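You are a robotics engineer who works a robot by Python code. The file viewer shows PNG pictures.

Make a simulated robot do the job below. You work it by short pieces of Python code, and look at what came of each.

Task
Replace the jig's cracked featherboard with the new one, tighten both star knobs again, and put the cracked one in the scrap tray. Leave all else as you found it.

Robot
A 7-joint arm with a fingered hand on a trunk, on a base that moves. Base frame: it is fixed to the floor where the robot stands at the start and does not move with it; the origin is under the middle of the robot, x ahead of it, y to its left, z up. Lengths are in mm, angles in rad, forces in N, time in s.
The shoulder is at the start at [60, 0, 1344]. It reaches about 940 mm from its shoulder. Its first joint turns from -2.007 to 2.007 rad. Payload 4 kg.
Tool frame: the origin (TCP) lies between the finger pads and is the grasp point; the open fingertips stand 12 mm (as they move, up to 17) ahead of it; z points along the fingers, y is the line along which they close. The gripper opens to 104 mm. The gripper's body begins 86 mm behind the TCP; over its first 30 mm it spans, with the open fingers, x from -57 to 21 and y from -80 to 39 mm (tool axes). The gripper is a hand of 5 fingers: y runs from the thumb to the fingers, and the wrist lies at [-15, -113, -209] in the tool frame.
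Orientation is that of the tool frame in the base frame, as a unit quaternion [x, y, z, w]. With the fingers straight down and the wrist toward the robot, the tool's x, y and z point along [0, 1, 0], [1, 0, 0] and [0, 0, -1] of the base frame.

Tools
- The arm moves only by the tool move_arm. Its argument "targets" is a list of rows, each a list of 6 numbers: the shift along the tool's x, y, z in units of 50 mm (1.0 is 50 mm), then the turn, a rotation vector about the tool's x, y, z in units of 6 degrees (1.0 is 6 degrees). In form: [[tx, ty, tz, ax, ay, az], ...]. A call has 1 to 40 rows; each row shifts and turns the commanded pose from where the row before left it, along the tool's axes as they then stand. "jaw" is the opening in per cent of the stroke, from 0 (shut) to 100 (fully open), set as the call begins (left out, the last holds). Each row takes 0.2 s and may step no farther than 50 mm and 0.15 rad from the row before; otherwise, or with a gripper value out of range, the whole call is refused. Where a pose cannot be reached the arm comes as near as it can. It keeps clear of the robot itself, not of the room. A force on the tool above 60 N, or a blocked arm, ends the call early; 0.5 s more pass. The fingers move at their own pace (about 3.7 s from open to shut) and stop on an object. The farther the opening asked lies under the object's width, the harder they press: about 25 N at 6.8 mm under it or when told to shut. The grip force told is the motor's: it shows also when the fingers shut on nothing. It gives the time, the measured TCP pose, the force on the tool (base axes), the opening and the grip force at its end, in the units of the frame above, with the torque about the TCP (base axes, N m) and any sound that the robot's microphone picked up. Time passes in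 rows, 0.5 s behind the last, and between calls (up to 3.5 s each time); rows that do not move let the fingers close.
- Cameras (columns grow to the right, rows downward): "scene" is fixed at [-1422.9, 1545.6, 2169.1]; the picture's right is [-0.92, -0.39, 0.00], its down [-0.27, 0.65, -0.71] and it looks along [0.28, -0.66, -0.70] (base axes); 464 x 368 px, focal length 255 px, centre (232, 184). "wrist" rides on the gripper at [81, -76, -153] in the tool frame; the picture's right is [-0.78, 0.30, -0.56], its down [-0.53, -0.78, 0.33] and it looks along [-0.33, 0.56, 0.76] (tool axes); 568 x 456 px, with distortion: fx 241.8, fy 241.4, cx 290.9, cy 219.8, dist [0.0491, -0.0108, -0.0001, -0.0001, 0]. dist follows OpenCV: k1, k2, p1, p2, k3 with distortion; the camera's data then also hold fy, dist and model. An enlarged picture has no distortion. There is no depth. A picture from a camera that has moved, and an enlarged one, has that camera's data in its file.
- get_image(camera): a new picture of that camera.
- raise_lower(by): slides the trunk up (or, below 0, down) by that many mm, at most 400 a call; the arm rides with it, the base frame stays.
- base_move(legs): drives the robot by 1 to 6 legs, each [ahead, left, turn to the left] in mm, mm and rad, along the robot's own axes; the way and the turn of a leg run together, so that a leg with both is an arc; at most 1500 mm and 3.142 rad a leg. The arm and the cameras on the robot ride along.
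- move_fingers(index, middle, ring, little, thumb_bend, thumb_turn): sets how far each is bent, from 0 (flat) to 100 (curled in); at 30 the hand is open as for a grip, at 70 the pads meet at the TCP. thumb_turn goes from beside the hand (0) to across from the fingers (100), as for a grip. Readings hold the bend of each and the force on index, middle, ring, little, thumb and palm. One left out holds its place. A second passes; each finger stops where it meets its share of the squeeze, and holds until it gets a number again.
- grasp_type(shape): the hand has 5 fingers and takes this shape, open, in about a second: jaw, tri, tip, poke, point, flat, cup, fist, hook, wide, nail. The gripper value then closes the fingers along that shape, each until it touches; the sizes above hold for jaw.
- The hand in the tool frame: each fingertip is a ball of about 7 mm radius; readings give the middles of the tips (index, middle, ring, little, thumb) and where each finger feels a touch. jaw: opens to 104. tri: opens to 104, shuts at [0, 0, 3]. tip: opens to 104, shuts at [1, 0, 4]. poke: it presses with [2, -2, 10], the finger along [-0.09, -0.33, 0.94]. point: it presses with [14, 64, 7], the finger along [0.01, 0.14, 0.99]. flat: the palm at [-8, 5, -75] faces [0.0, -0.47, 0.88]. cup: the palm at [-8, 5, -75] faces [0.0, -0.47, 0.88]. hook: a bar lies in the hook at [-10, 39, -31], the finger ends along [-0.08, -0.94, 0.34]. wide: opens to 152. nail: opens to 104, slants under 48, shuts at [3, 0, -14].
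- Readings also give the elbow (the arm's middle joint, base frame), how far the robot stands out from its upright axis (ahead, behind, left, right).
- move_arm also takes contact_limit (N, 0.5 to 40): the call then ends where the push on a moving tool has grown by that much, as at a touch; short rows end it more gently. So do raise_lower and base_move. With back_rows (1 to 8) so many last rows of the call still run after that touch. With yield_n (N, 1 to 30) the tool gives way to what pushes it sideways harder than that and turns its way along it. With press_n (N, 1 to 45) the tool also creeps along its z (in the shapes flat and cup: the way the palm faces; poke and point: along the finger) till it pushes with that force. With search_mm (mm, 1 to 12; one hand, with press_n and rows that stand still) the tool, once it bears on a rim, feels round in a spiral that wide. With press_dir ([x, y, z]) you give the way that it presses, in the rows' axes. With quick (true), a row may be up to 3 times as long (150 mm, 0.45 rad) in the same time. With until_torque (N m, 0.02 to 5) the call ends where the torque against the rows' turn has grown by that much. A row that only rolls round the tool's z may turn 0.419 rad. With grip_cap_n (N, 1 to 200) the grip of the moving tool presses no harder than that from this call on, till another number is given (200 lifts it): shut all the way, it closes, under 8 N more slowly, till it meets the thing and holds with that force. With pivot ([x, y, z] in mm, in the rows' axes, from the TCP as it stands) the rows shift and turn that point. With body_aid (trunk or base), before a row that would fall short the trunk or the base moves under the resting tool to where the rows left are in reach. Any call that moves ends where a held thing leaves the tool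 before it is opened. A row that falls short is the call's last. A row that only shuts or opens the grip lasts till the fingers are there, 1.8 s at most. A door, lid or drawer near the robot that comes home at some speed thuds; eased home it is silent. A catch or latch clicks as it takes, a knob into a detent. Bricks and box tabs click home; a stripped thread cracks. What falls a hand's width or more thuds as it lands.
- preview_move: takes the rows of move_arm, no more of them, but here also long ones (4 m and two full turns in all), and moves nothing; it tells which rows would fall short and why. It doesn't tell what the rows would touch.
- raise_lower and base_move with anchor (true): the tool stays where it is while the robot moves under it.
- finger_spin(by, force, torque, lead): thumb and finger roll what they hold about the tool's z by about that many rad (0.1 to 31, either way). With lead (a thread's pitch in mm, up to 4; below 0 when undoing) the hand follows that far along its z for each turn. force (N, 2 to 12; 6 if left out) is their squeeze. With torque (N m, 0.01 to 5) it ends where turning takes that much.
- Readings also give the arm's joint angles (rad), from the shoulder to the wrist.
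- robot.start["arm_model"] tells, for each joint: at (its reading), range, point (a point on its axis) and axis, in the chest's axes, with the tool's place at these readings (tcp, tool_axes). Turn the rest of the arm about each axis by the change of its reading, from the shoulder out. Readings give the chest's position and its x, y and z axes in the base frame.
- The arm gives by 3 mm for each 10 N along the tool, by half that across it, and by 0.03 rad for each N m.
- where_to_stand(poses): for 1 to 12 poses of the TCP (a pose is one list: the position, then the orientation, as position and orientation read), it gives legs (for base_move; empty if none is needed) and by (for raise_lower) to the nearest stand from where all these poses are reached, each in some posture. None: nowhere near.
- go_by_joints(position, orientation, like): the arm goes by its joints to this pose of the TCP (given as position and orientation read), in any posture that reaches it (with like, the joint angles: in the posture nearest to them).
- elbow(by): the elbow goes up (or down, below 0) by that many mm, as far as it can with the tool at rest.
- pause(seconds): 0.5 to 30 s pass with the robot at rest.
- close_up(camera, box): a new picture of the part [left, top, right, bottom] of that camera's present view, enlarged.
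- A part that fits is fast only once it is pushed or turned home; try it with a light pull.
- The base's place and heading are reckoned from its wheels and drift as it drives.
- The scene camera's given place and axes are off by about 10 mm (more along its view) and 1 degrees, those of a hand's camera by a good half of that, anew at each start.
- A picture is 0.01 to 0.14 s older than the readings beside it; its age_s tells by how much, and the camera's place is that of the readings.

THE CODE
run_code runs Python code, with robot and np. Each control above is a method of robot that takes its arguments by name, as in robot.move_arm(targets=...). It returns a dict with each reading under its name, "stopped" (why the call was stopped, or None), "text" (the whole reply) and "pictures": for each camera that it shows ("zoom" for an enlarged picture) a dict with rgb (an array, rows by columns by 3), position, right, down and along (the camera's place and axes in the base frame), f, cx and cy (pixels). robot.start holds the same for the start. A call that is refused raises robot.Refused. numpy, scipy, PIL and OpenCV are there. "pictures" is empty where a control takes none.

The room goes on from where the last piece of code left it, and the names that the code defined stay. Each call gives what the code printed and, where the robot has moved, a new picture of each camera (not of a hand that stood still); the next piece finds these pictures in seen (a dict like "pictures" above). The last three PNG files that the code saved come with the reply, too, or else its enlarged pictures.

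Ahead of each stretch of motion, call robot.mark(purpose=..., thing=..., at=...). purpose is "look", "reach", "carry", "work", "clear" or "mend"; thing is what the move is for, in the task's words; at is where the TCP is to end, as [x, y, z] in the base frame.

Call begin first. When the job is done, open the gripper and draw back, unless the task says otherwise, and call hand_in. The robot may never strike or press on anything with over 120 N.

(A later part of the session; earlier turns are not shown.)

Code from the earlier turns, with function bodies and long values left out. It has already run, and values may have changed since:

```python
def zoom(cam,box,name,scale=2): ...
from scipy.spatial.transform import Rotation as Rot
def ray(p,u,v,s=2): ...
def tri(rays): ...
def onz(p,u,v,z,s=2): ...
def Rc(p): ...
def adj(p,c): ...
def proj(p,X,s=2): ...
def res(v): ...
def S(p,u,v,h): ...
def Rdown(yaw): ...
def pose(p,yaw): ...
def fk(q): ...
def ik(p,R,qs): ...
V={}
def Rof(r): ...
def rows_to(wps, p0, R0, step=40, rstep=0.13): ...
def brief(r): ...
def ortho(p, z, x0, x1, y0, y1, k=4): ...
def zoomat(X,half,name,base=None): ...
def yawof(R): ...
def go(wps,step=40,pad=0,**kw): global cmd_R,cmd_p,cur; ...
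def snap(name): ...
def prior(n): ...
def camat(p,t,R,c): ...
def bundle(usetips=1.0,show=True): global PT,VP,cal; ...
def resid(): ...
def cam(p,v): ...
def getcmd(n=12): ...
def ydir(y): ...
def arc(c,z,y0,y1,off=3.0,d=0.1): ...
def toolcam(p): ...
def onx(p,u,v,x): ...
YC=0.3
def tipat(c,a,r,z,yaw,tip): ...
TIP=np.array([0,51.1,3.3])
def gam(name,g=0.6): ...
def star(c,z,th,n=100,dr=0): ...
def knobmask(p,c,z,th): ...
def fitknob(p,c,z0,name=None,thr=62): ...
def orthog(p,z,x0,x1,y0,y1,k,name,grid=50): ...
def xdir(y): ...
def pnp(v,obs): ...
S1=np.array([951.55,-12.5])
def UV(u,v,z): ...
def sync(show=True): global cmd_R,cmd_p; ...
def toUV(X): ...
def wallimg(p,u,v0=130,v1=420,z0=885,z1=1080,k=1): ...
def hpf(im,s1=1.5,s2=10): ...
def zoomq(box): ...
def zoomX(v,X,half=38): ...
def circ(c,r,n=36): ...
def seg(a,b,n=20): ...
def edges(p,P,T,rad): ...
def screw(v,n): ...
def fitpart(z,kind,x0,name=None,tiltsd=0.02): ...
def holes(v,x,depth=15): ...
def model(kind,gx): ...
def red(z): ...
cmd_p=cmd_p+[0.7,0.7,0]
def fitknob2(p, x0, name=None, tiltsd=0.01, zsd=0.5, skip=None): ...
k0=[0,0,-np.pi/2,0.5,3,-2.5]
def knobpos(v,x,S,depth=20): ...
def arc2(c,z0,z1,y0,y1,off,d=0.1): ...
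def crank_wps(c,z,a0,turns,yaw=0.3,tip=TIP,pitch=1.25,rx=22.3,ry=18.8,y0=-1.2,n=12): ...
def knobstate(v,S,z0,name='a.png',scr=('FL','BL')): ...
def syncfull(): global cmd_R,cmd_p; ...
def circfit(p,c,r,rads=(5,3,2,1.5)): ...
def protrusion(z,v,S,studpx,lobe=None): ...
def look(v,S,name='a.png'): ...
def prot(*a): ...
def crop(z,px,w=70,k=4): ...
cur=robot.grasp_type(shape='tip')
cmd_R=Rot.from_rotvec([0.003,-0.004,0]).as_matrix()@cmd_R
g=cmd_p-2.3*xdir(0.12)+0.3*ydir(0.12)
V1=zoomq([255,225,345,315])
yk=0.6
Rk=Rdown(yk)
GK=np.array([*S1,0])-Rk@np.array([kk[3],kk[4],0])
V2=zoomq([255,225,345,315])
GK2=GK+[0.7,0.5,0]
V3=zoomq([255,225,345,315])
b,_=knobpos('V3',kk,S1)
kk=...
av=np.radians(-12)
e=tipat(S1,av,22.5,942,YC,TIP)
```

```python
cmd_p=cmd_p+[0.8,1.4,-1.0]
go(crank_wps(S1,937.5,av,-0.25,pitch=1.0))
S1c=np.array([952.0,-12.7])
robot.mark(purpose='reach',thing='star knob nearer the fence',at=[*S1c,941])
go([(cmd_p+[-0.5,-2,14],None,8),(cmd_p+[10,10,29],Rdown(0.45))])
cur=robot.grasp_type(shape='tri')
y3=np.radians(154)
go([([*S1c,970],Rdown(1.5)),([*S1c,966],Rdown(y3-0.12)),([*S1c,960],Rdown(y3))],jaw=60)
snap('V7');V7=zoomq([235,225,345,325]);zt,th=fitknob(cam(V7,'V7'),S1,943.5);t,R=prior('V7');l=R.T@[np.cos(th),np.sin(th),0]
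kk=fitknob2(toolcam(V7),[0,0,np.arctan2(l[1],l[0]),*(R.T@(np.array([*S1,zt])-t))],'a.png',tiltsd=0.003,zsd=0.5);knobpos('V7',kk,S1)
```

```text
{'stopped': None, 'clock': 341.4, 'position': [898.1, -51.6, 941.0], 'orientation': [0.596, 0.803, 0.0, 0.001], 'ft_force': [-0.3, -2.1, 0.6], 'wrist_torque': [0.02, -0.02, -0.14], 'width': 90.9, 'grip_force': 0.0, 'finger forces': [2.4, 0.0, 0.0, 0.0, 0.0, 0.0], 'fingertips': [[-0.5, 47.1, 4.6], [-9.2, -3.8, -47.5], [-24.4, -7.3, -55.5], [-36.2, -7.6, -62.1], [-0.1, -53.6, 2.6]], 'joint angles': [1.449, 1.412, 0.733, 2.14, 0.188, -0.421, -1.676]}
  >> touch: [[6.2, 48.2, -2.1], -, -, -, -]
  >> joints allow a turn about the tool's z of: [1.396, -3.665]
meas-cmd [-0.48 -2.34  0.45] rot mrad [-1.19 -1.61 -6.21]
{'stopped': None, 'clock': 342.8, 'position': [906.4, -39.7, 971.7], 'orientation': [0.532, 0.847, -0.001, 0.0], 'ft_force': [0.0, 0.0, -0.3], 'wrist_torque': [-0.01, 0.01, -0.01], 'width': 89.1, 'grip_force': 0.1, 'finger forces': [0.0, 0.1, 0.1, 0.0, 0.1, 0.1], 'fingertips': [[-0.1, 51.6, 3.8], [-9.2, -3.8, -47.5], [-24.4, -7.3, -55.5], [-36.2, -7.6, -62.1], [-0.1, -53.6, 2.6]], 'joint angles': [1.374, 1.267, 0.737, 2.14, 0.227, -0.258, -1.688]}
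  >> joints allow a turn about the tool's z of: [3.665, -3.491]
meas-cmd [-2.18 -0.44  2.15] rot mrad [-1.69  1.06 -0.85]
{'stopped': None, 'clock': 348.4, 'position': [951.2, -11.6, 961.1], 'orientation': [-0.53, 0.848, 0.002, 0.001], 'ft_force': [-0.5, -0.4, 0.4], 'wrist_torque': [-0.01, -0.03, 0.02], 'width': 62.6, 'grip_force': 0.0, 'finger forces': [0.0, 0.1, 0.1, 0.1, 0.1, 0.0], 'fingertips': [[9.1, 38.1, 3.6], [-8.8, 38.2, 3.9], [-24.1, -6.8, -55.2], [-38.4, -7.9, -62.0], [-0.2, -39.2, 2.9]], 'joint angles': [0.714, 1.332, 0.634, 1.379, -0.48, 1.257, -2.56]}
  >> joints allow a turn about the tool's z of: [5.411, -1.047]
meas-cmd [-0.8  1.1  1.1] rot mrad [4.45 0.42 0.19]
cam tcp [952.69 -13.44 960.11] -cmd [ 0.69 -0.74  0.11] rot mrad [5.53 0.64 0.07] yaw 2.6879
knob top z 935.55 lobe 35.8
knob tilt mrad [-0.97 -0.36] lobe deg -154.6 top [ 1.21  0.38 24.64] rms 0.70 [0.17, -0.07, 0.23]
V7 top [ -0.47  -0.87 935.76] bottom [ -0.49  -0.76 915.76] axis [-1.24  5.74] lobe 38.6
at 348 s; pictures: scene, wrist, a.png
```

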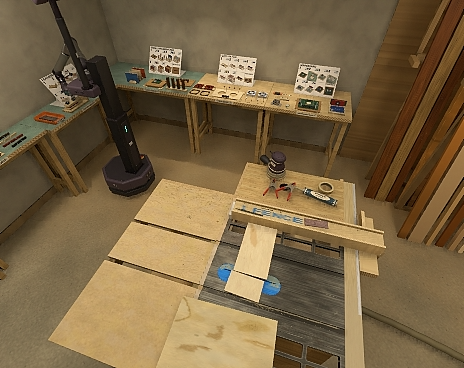

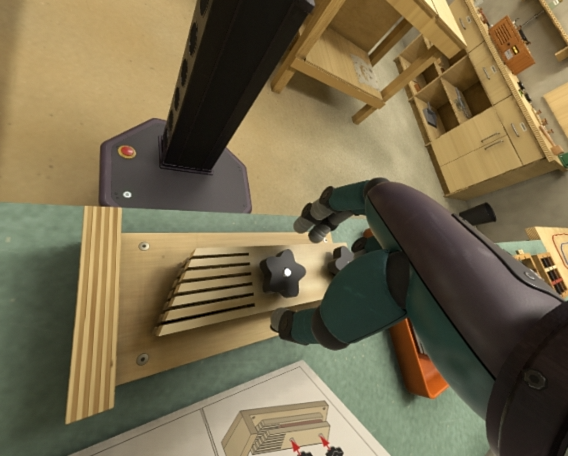

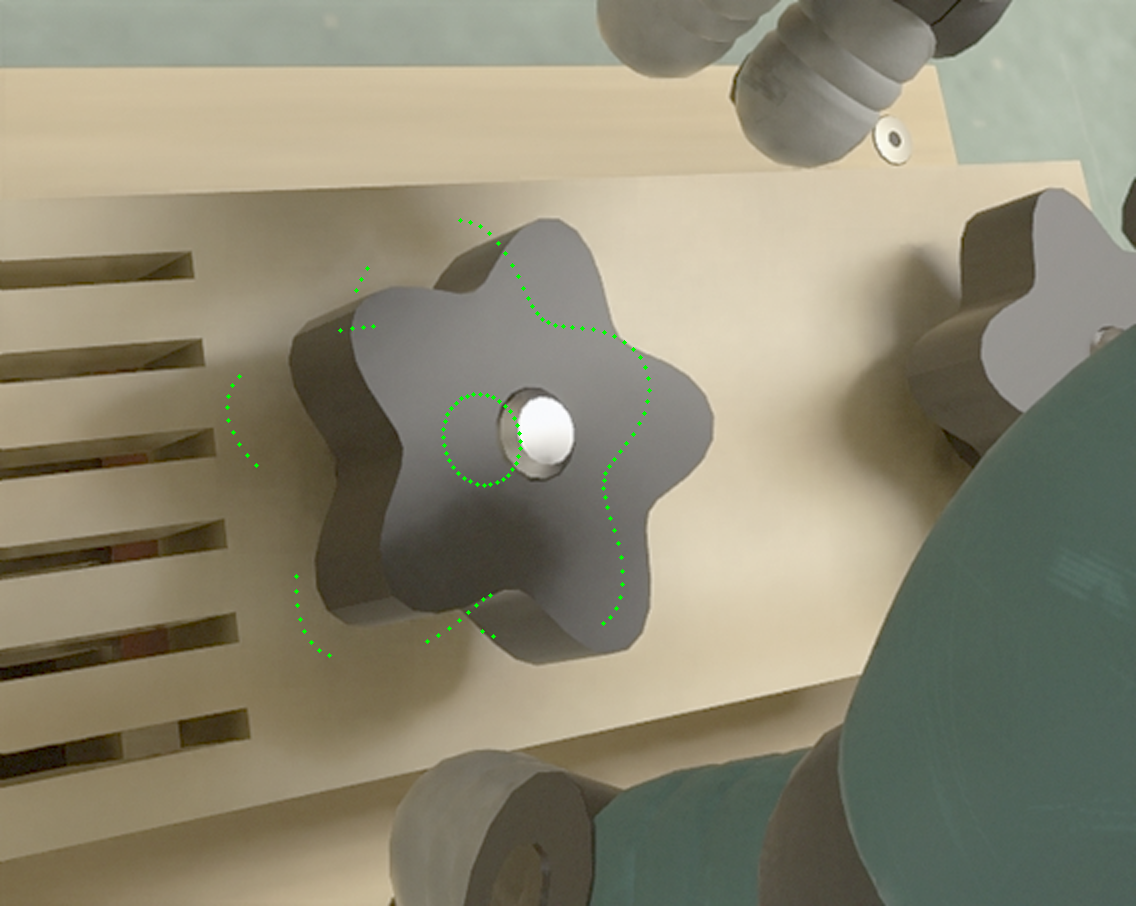

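```python
tc=toolcam(V7);C=onz(tc,536,433,17);L=onz(tc,552,219,17)-C
kk=fitknob2(tc,[0,0,np.arctan2(L[1],L[0]),*C],None,tiltsd=0.003,zsd=0.3);knobpos('V7',kk,S1)
dl=np.degrees(kk[2])-90;print(dl);assert abs(dl)<25 and np.hypot(kk[3],kk[4])<3
y3=y3-np.radians(dl)
go([([*S1c,957],Rdown(y3),9),([*S1c,940.6],None,9)])
go([],pad=3,jaw=0,grip_cap_n=22)
def look2(v,S,name='a.png'):
    snap(v);z=zoomq([255,225,345,315]);x=fitknob2(toolcam(z),[0,0,np.pi/2-0.04,0.3,0.8,-3.4],name,tiltsd=0.003,zsd=0.5);knobpos(v,x,S);return z,x
V8,kk=look2('V8',S1,'b.png')
robot.mark(purpose='work',thing='star knob nearer the fence',at=[*S1c,940.3])
off=[0.3,0.6];c=(cmd_p+cmd_R@[*off,0])[:2]+[0.4,0];print(c)
go(arc2(c,940.6,940.4,y3,y3-1.0,off,d=0.1)+arc2(c,940.4,940.1,y3-1.0,y3-2.8,off,d=0.0601),until_torque=0.38)
if cur['stopped']: syncfull()
V9,kk=look2('V9',S1)
```

```text
knob tilt mrad [3.32 0.87] lobe deg 76.2 top [-0.4   0.55 17.86] rms 0.49 [0.0, 0.05, -0.18]
V7 top [  0.09   0.61 942.55] bottom [  0.13   0.67 922.55] axis [2.07 2.75] lobe 23.8
-13.82950621392331
{'stopped': None, 'clock': 349.7, 'position': [952.7, -11.2, 942.0], 'orientation': [-0.628, 0.778, 0.001, 0.0], 'ft_force': [-0.2, 0.7, 0.7], 'wrist_torque': [-0.01, -0.02, 0.03], 'width': 62.6, 'grip_force': 0.2, 'finger forces': [0.1, 0.0, 0.1, 0.1, 0.0, 0.1], 'fingertips': [[9.1, 38.1, 3.6], [-8.0, 37.8, 4.4], [-24.1, -6.8, -55.2], [-38.4, -7.9, -62.0], [-0.2, -39.2, 2.9]], 'joint angles': [0.642, 1.372, 0.611, 1.344, -0.586, 1.293, -2.691]}
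  >> joints allow a turn about the tool's z of: [4.363, -0.873]
meas-cmd [0.7 1.5 1.4] rot mrad [ 1.56  1.26 -0.15]
{'stopped': None, 'clock': 353.1, 'position': [952.2, -12.3, 942.4], 'orientation': [-0.628, 0.778, 0.001, 0.0], 'ft_force': [2.0, 1.8, 0.3], 'wrist_torque': [-0.01, 0.03, -0.03], 'width': 22.3, 'grip_force': 21.7, 'finger forces': [13.0, 12.9, 0.1, 0.0, 20.7, 0.0], 'fingertips': [[9.1, 20.6, 4.5], [-8.7, 16.0, 2.8], [-24.9, -5.2, -64.7], [-37.2, -4.5, -69.7], [0.3, -19.2, 2.9]], 'joint angles': [0.642, 1.374, 0.611, 1.346, -0.586, 1.293, -2.69]}
  >> mean force: [0.31, 0.2, -0.19]
  >> touch: [[5.8, 18.0, 4.0], [-6.5, 15.2, 2.3], -, -, [-0.1, -15.0, 3.3]]
  >> joints allow a turn about the tool's z of: [4.363, -0.873]
meas-cmd [0.2 0.4 1.8] rot mrad [ 1.56  1.26 -0.15]
cam tcp [951.77 -12.44 940.1 ] -cmd [-0.23  0.26 -0.5 ] rot mrad [ 2.47  2.92 -1.41] yaw 2.9278
knob tilt mrad [ 4.16 -1.75] lobe deg 89.5 top [-0.06  0.73 -1.82] rms 0.64 [0.09, -0.06, 0.03]
V8 top [ -0.26   0.23 942.86] bottom [ -0.21   0.28 922.86] axis [2.35 2.84] lobe 24.3
[951.75 -12.87]
{'stopped': None, 'clock': 361.6, 'position': [951.5, -12.2, 940.6], 'orientation': [0.66, 0.751, 0.001, -0.002], 'ft_force': [0.3, 3.9, 0.3], 'wrist_torque': [0.01, -0.07, 0.13], 'width': 21.6, 'grip_force': 22.0, 'finger forces': [19.6, 13.1, 0.0, 0.0, 20.0, 0.1], 'fingertips': [[9.1, 20.6, 4.5], [-9.6, 17.0, 3.7], [-25.5, -4.2, -66.1], [-37.2, -4.5, -69.7], [-1.7, -19.0, 3.0]], 'joint angles': [1.239, 1.45, 0.796, 2.082, 0.314, -0.63, -1.508]}
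  >> touch: [[6.2, 17.3, 3.5], [-5.6, 15.3, 3.1], -, -, [-1.0, -13.4, 2.4]]
  >> joints allow a turn about the tool's z of: [1.571, -3.665]
meas-cmd [0.31 1.04 0.5 ] rot mrad [ 4.14  1.69 -0.37]
cam tcp [950.95 -12.84 940.71] -cmd [-0.25  0.41  0.61] rot mrad [ 5.29 -0.9  -1.29] yaw 0.1279
knob tilt mrad [ 1.74 -1.71] lobe deg 86.1 top [-0.75  1.08 -1.55] rms 0.69 [0.03, 0.1, -0.41]
V9 top [  0.83  -0.87 942.02] bottom [  0.79  -0.82 922.02] axis [-1.9  2.8] lobe 11.2
at 362 s; pictures: scene, wrist, b.png, a.png
```

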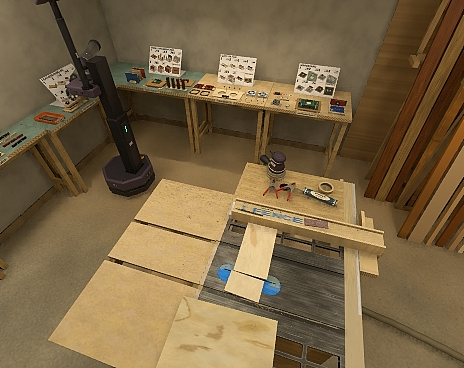

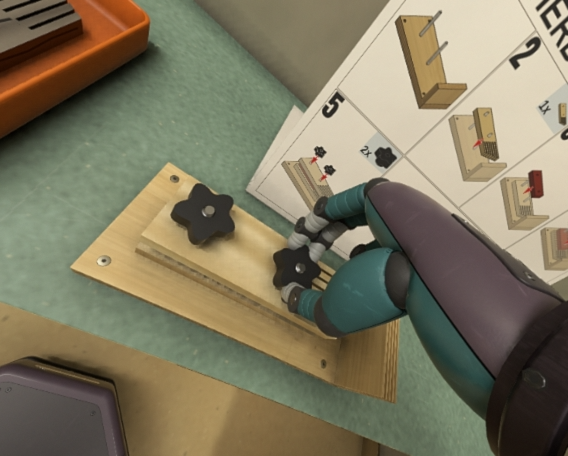

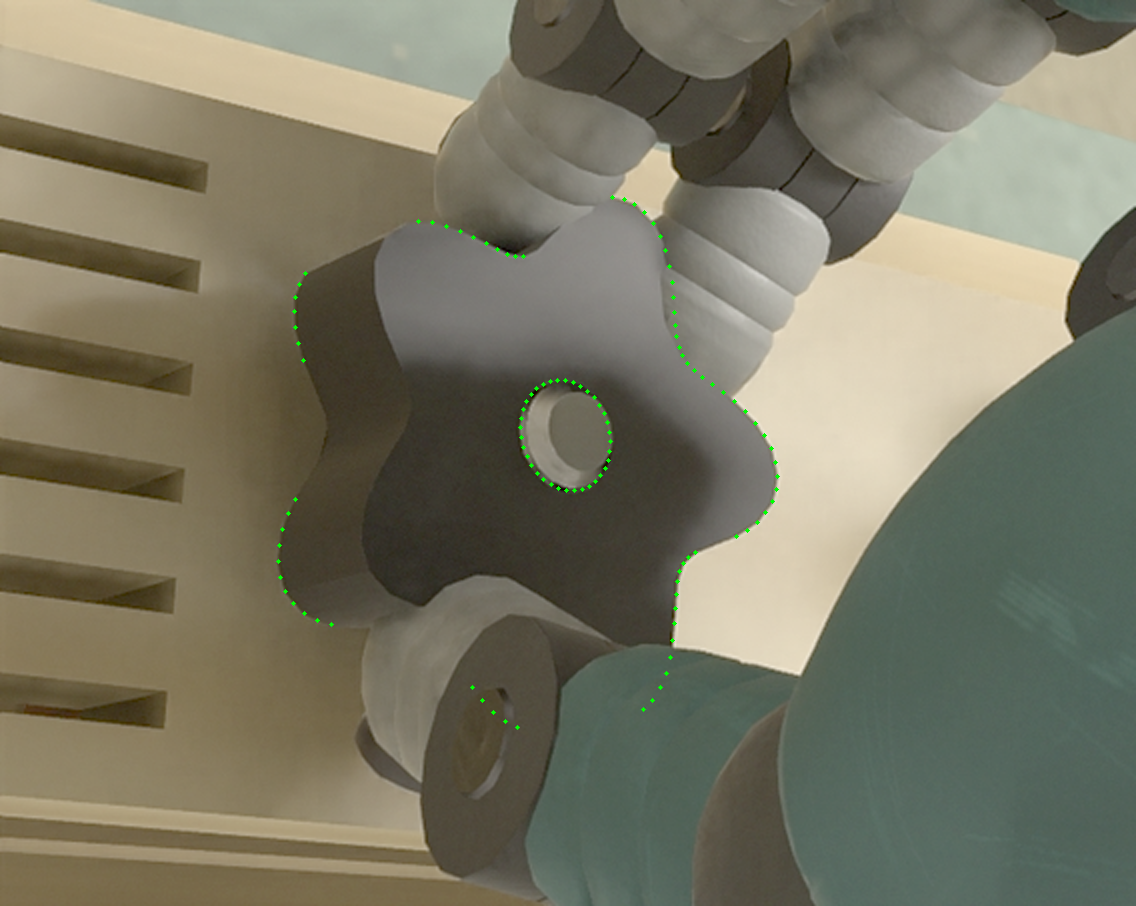

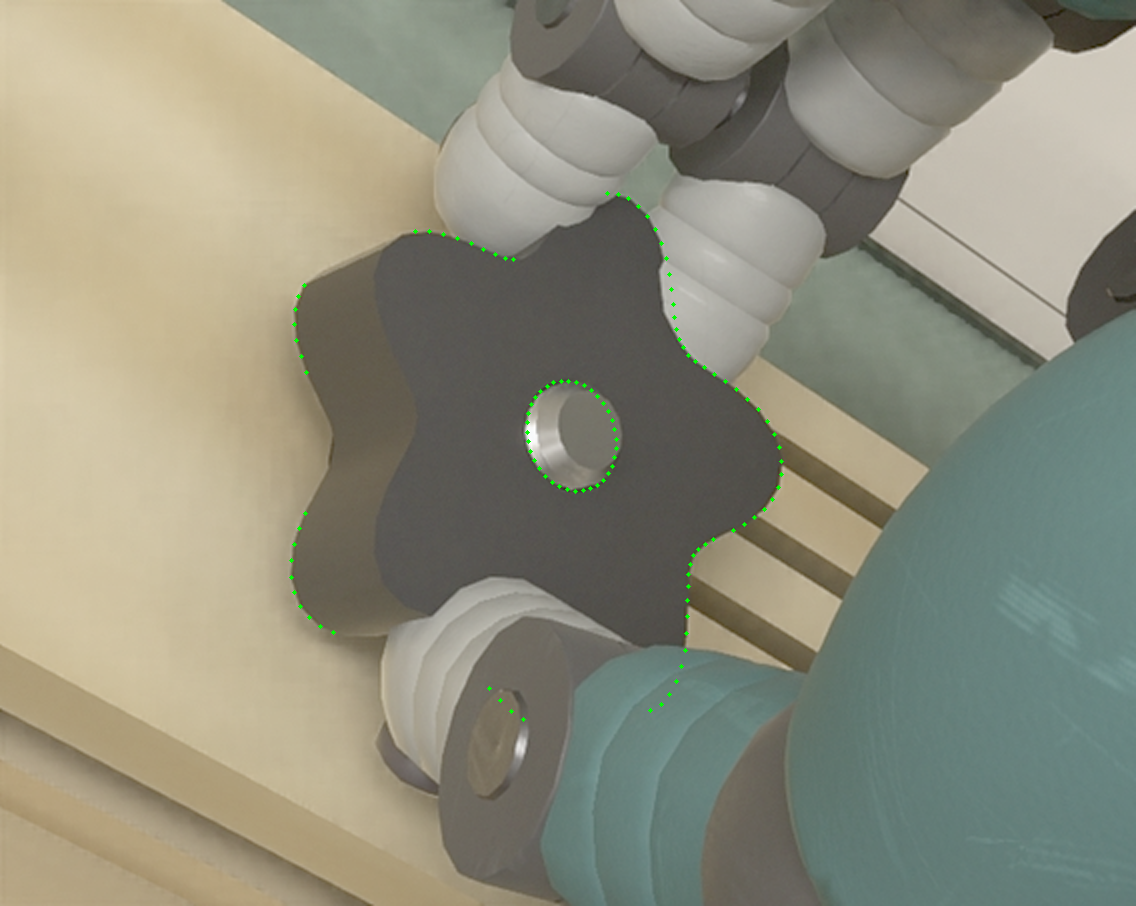

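```python
y4=yawof(cmd_R)
go(arc2(c+[0.1,0.4],940.1,940.0,y4,y4-0.78,off,d=0.03),until_torque=0.3)
if cur['stopped']: syncfull()
V10,kk=look2('V10',S1)
```

```text
{'stopped': 'stopped in row 23: the torque grew by the amount asked; the commanded pose is now the measured one', 'clock': 369.6, 'position': [952.0, -12.2, 940.5], 'orientation': [0.856, 0.518, 0.004, 0.0], 'ft_force': [-0.7, 3.2, -0.1], 'wrist_torque': [0.04, -0.06, 0.33], 'width': 21.5, 'grip_force': 22.3, 'finger forces': [22.8, 12.1, 0.0, 0.0, 24.4, 0.1], 'fingertips': [[9.1, 20.6, 4.5], [-9.6, 17.0, 3.7], [-25.5, -4.2, -66.1], [-37.2, -4.5, -69.7], [-1.3, -19.2, 2.8]], 'joint angles': [1.166, 1.628, 0.927, 2.108, 0.461, -1.23, -1.166]}
  >> touch: [[5.8, 17.4, 4.0], [-6.2, 14.3, 3.8], -, -, [0.7, -14.9, 2.6]]
  >> joints allow a turn about the tool's z of: [1.047, -4.363]
  >> stopped in row 23: the torque grew by the amount asked; the commanded pose is now the measured one
meas-cmd [0.81 0.14 0.5 ] rot mrad [  3.55  -7.17 168.41]
sync [952.15 -11.63 941.2 ] -0.49285008230711375
cam tcp [950.76 -11.99 939.96] -cmd [-1.09 -0.36 -1.24] rot mrad [ 1.76 -5.13  9.72] yaw -0.484
knob tilt mrad [ 2.11 -0.51] lobe deg 85.9 top [-0.76  0.67 -1.56] rms 0.61 [-0.01, 0.05, -0.24]
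V10 top [  0.22  -0.42 942.11] bottom [  0.29  -0.35 922.11] axis [3.88 3.49] lobe 48.4
at 370 s; pictures: scene, wrist, a.png
```

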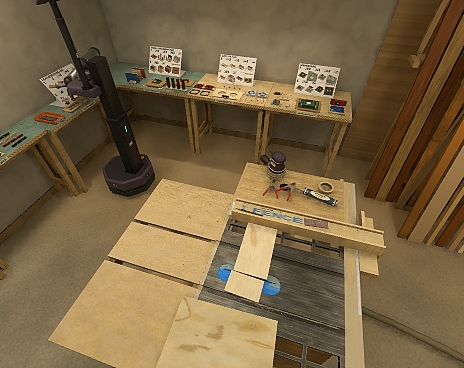

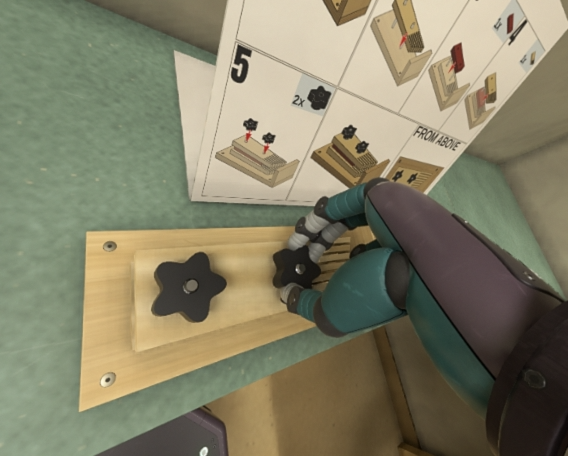

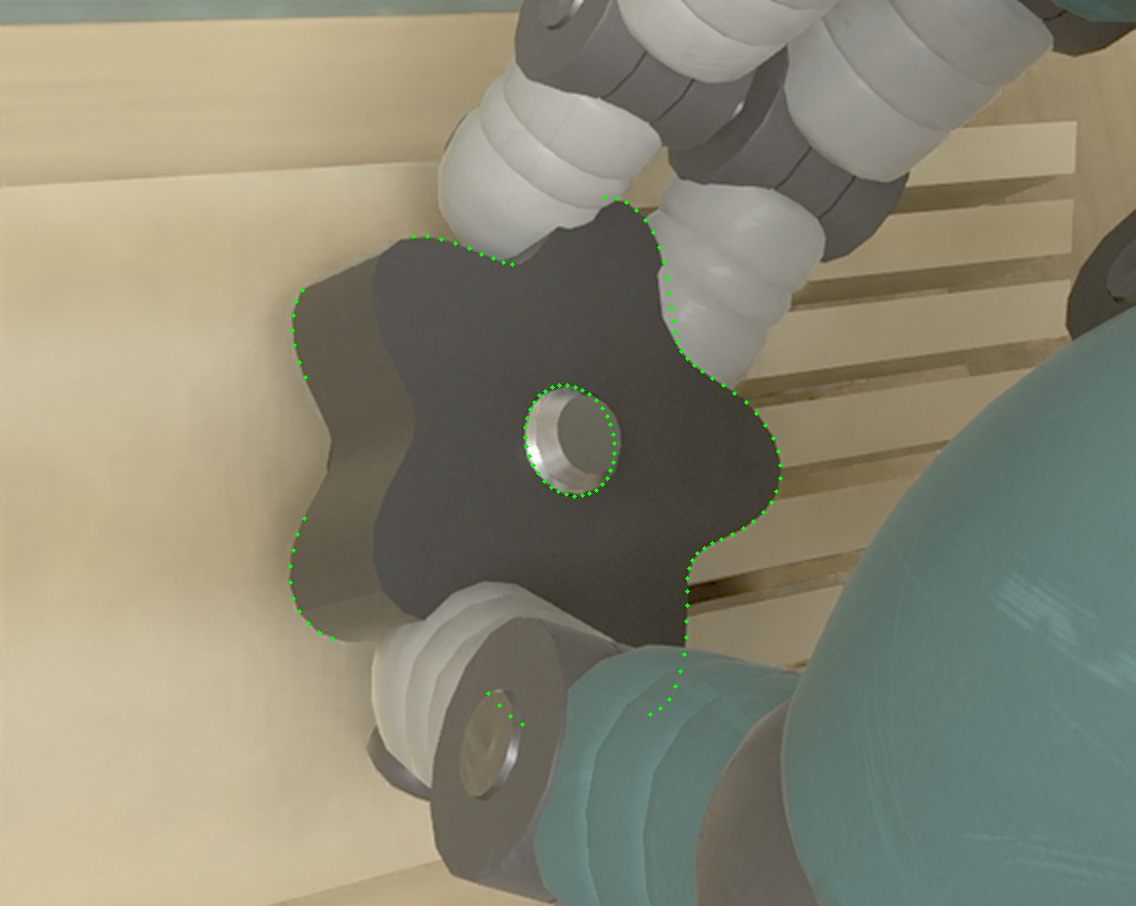

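```python
h=cmd_p*[1,1,0]
robot.mark(purpose='clear',thing='star knob nearer the fence',at=[850,-150,1050])
go([],pad=1,jaw=58)
go([(h+[0,0,960],None,19),(h+[-8,-8,985],Rdown(-0.36)),([850,-150,1050],Rdown(0.12))],jaw=100)
snap('END')
_=zoomat([945,0,915],85,'a.png',V['END'])
_=zoom('scene',[20,55,120,135],'b.png')
_=zoom('scene',[58,88,94,116],'c.png')
```

```text
{'stopped': None, 'clock': 371.2, 'position': [951.8, -13.4, 941.7], 'orientation': [0.859, 0.513, 0.002, -0.002], 'ft_force': [-0.7, -0.9, -0.3], 'wrist_torque': [0.01, -0.01, -0.01], 'width': 60.5, 'grip_force': 0.1, 'finger forces': [0.0, 0.0, 0.0, 0.0, 0.0, 0.0], 'fingertips': [[7.6, 37.4, 4.4], [-9.4, 36.9, 2.8], [-24.1, -7.2, -55.7], [-37.3, -8.2, -62.2], [0.3, -37.8, 3.5]], 'joint angles': [1.164, 1.632, 0.929, 2.107, 0.464, -1.237, -1.161]}
  >> mean force: [-0.11, 0.65, -0.33]
  >> joints allow a turn about the tool's z of: [1.047, -4.363]
meas-cmd [-0.05 -1.77  0.5 ] rot mrad [ 5.48 -1.38 -0.32]
{'stopped': None, 'clock': 374.1, 'position': [852.1, -151.7, 1048.5], 'orientation': [0.663, 0.749, 0.003, 0.003], 'ft_force': [-0.1, 0.1, -0.8], 'wrist_torque': [-0.01, 0.0, -0.01], 'width': 96.8, 'grip_force': 0.0, 'finger forces': [0.0, 0.0, 0.0, 0.0, 0.0, 0.1], 'fingertips': [[7.5, 57.6, 3.5], [-8.3, 59.2, 3.7], [-24.1, -7.2, -55.7], [-37.3, -8.2, -62.2], [-0.6, -59.9, 1.4]], 'joint angles': [1.772, 1.004, 0.836, 2.25, 0.372, -0.133, -1.679]}
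  >> joints allow a turn about the tool's z of: [6.283, -3.491]
meas-cmd [ 2.1 -1.7 -1.5] rot mrad [ 0.51 -8.47  1.66]
cam tcp [ 849.75 -150.64 1046.64] -cmd [-0.25 -0.64 -3.36] rot mrad [ 0.15 -8.79 -0.55] yaw 0.1195
at 377 s; pictures: scene, wrist, a.png, b.png, c.png
```

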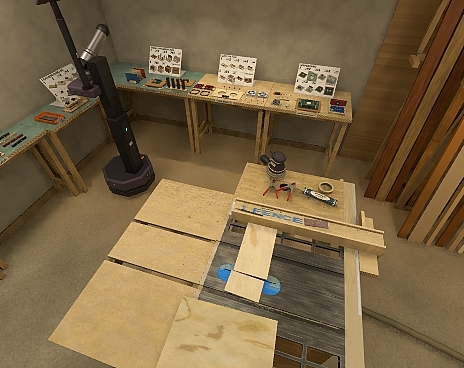

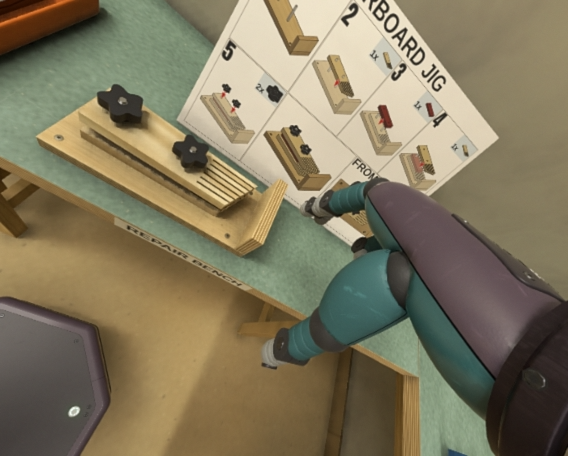

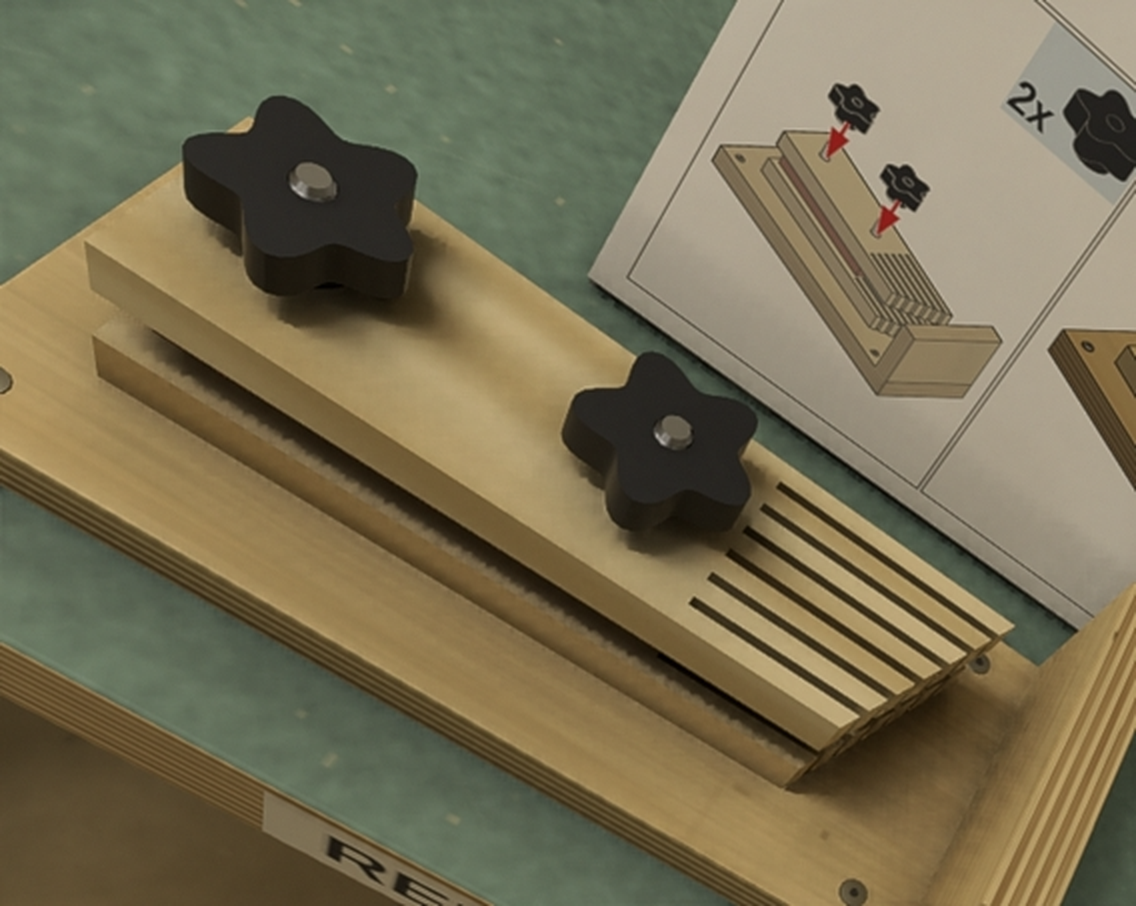

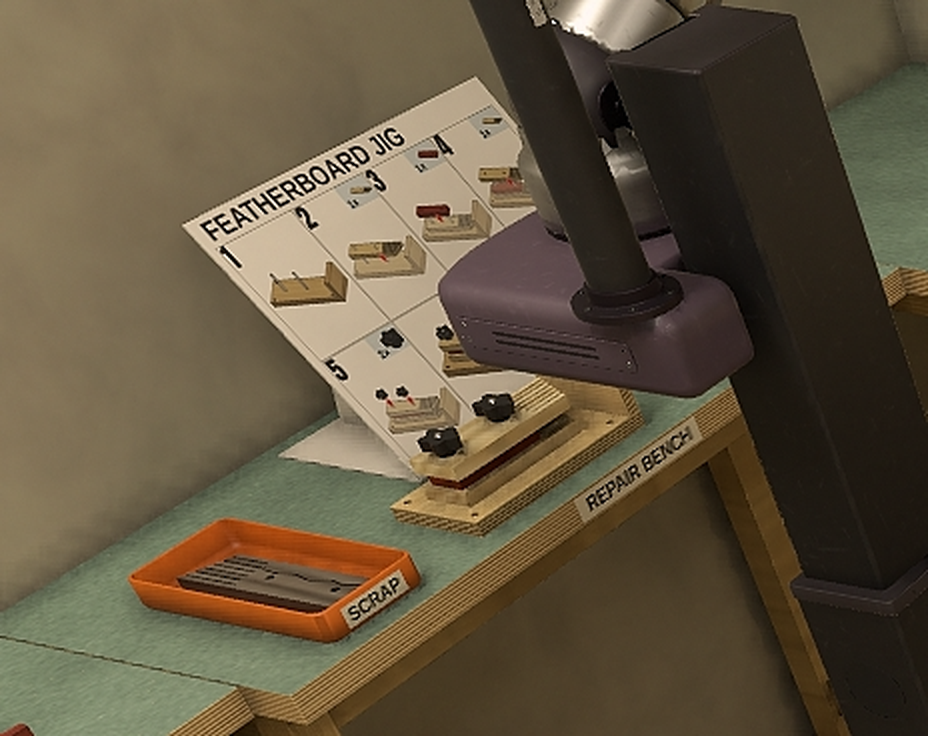

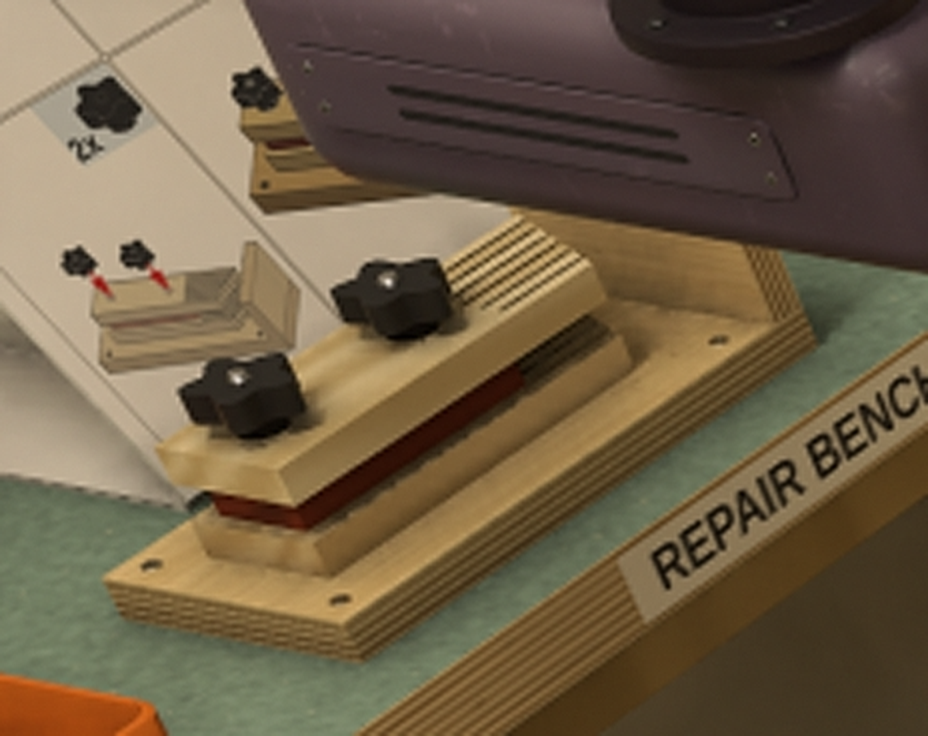

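Request:
hand_in()

```text
Handed in.
```

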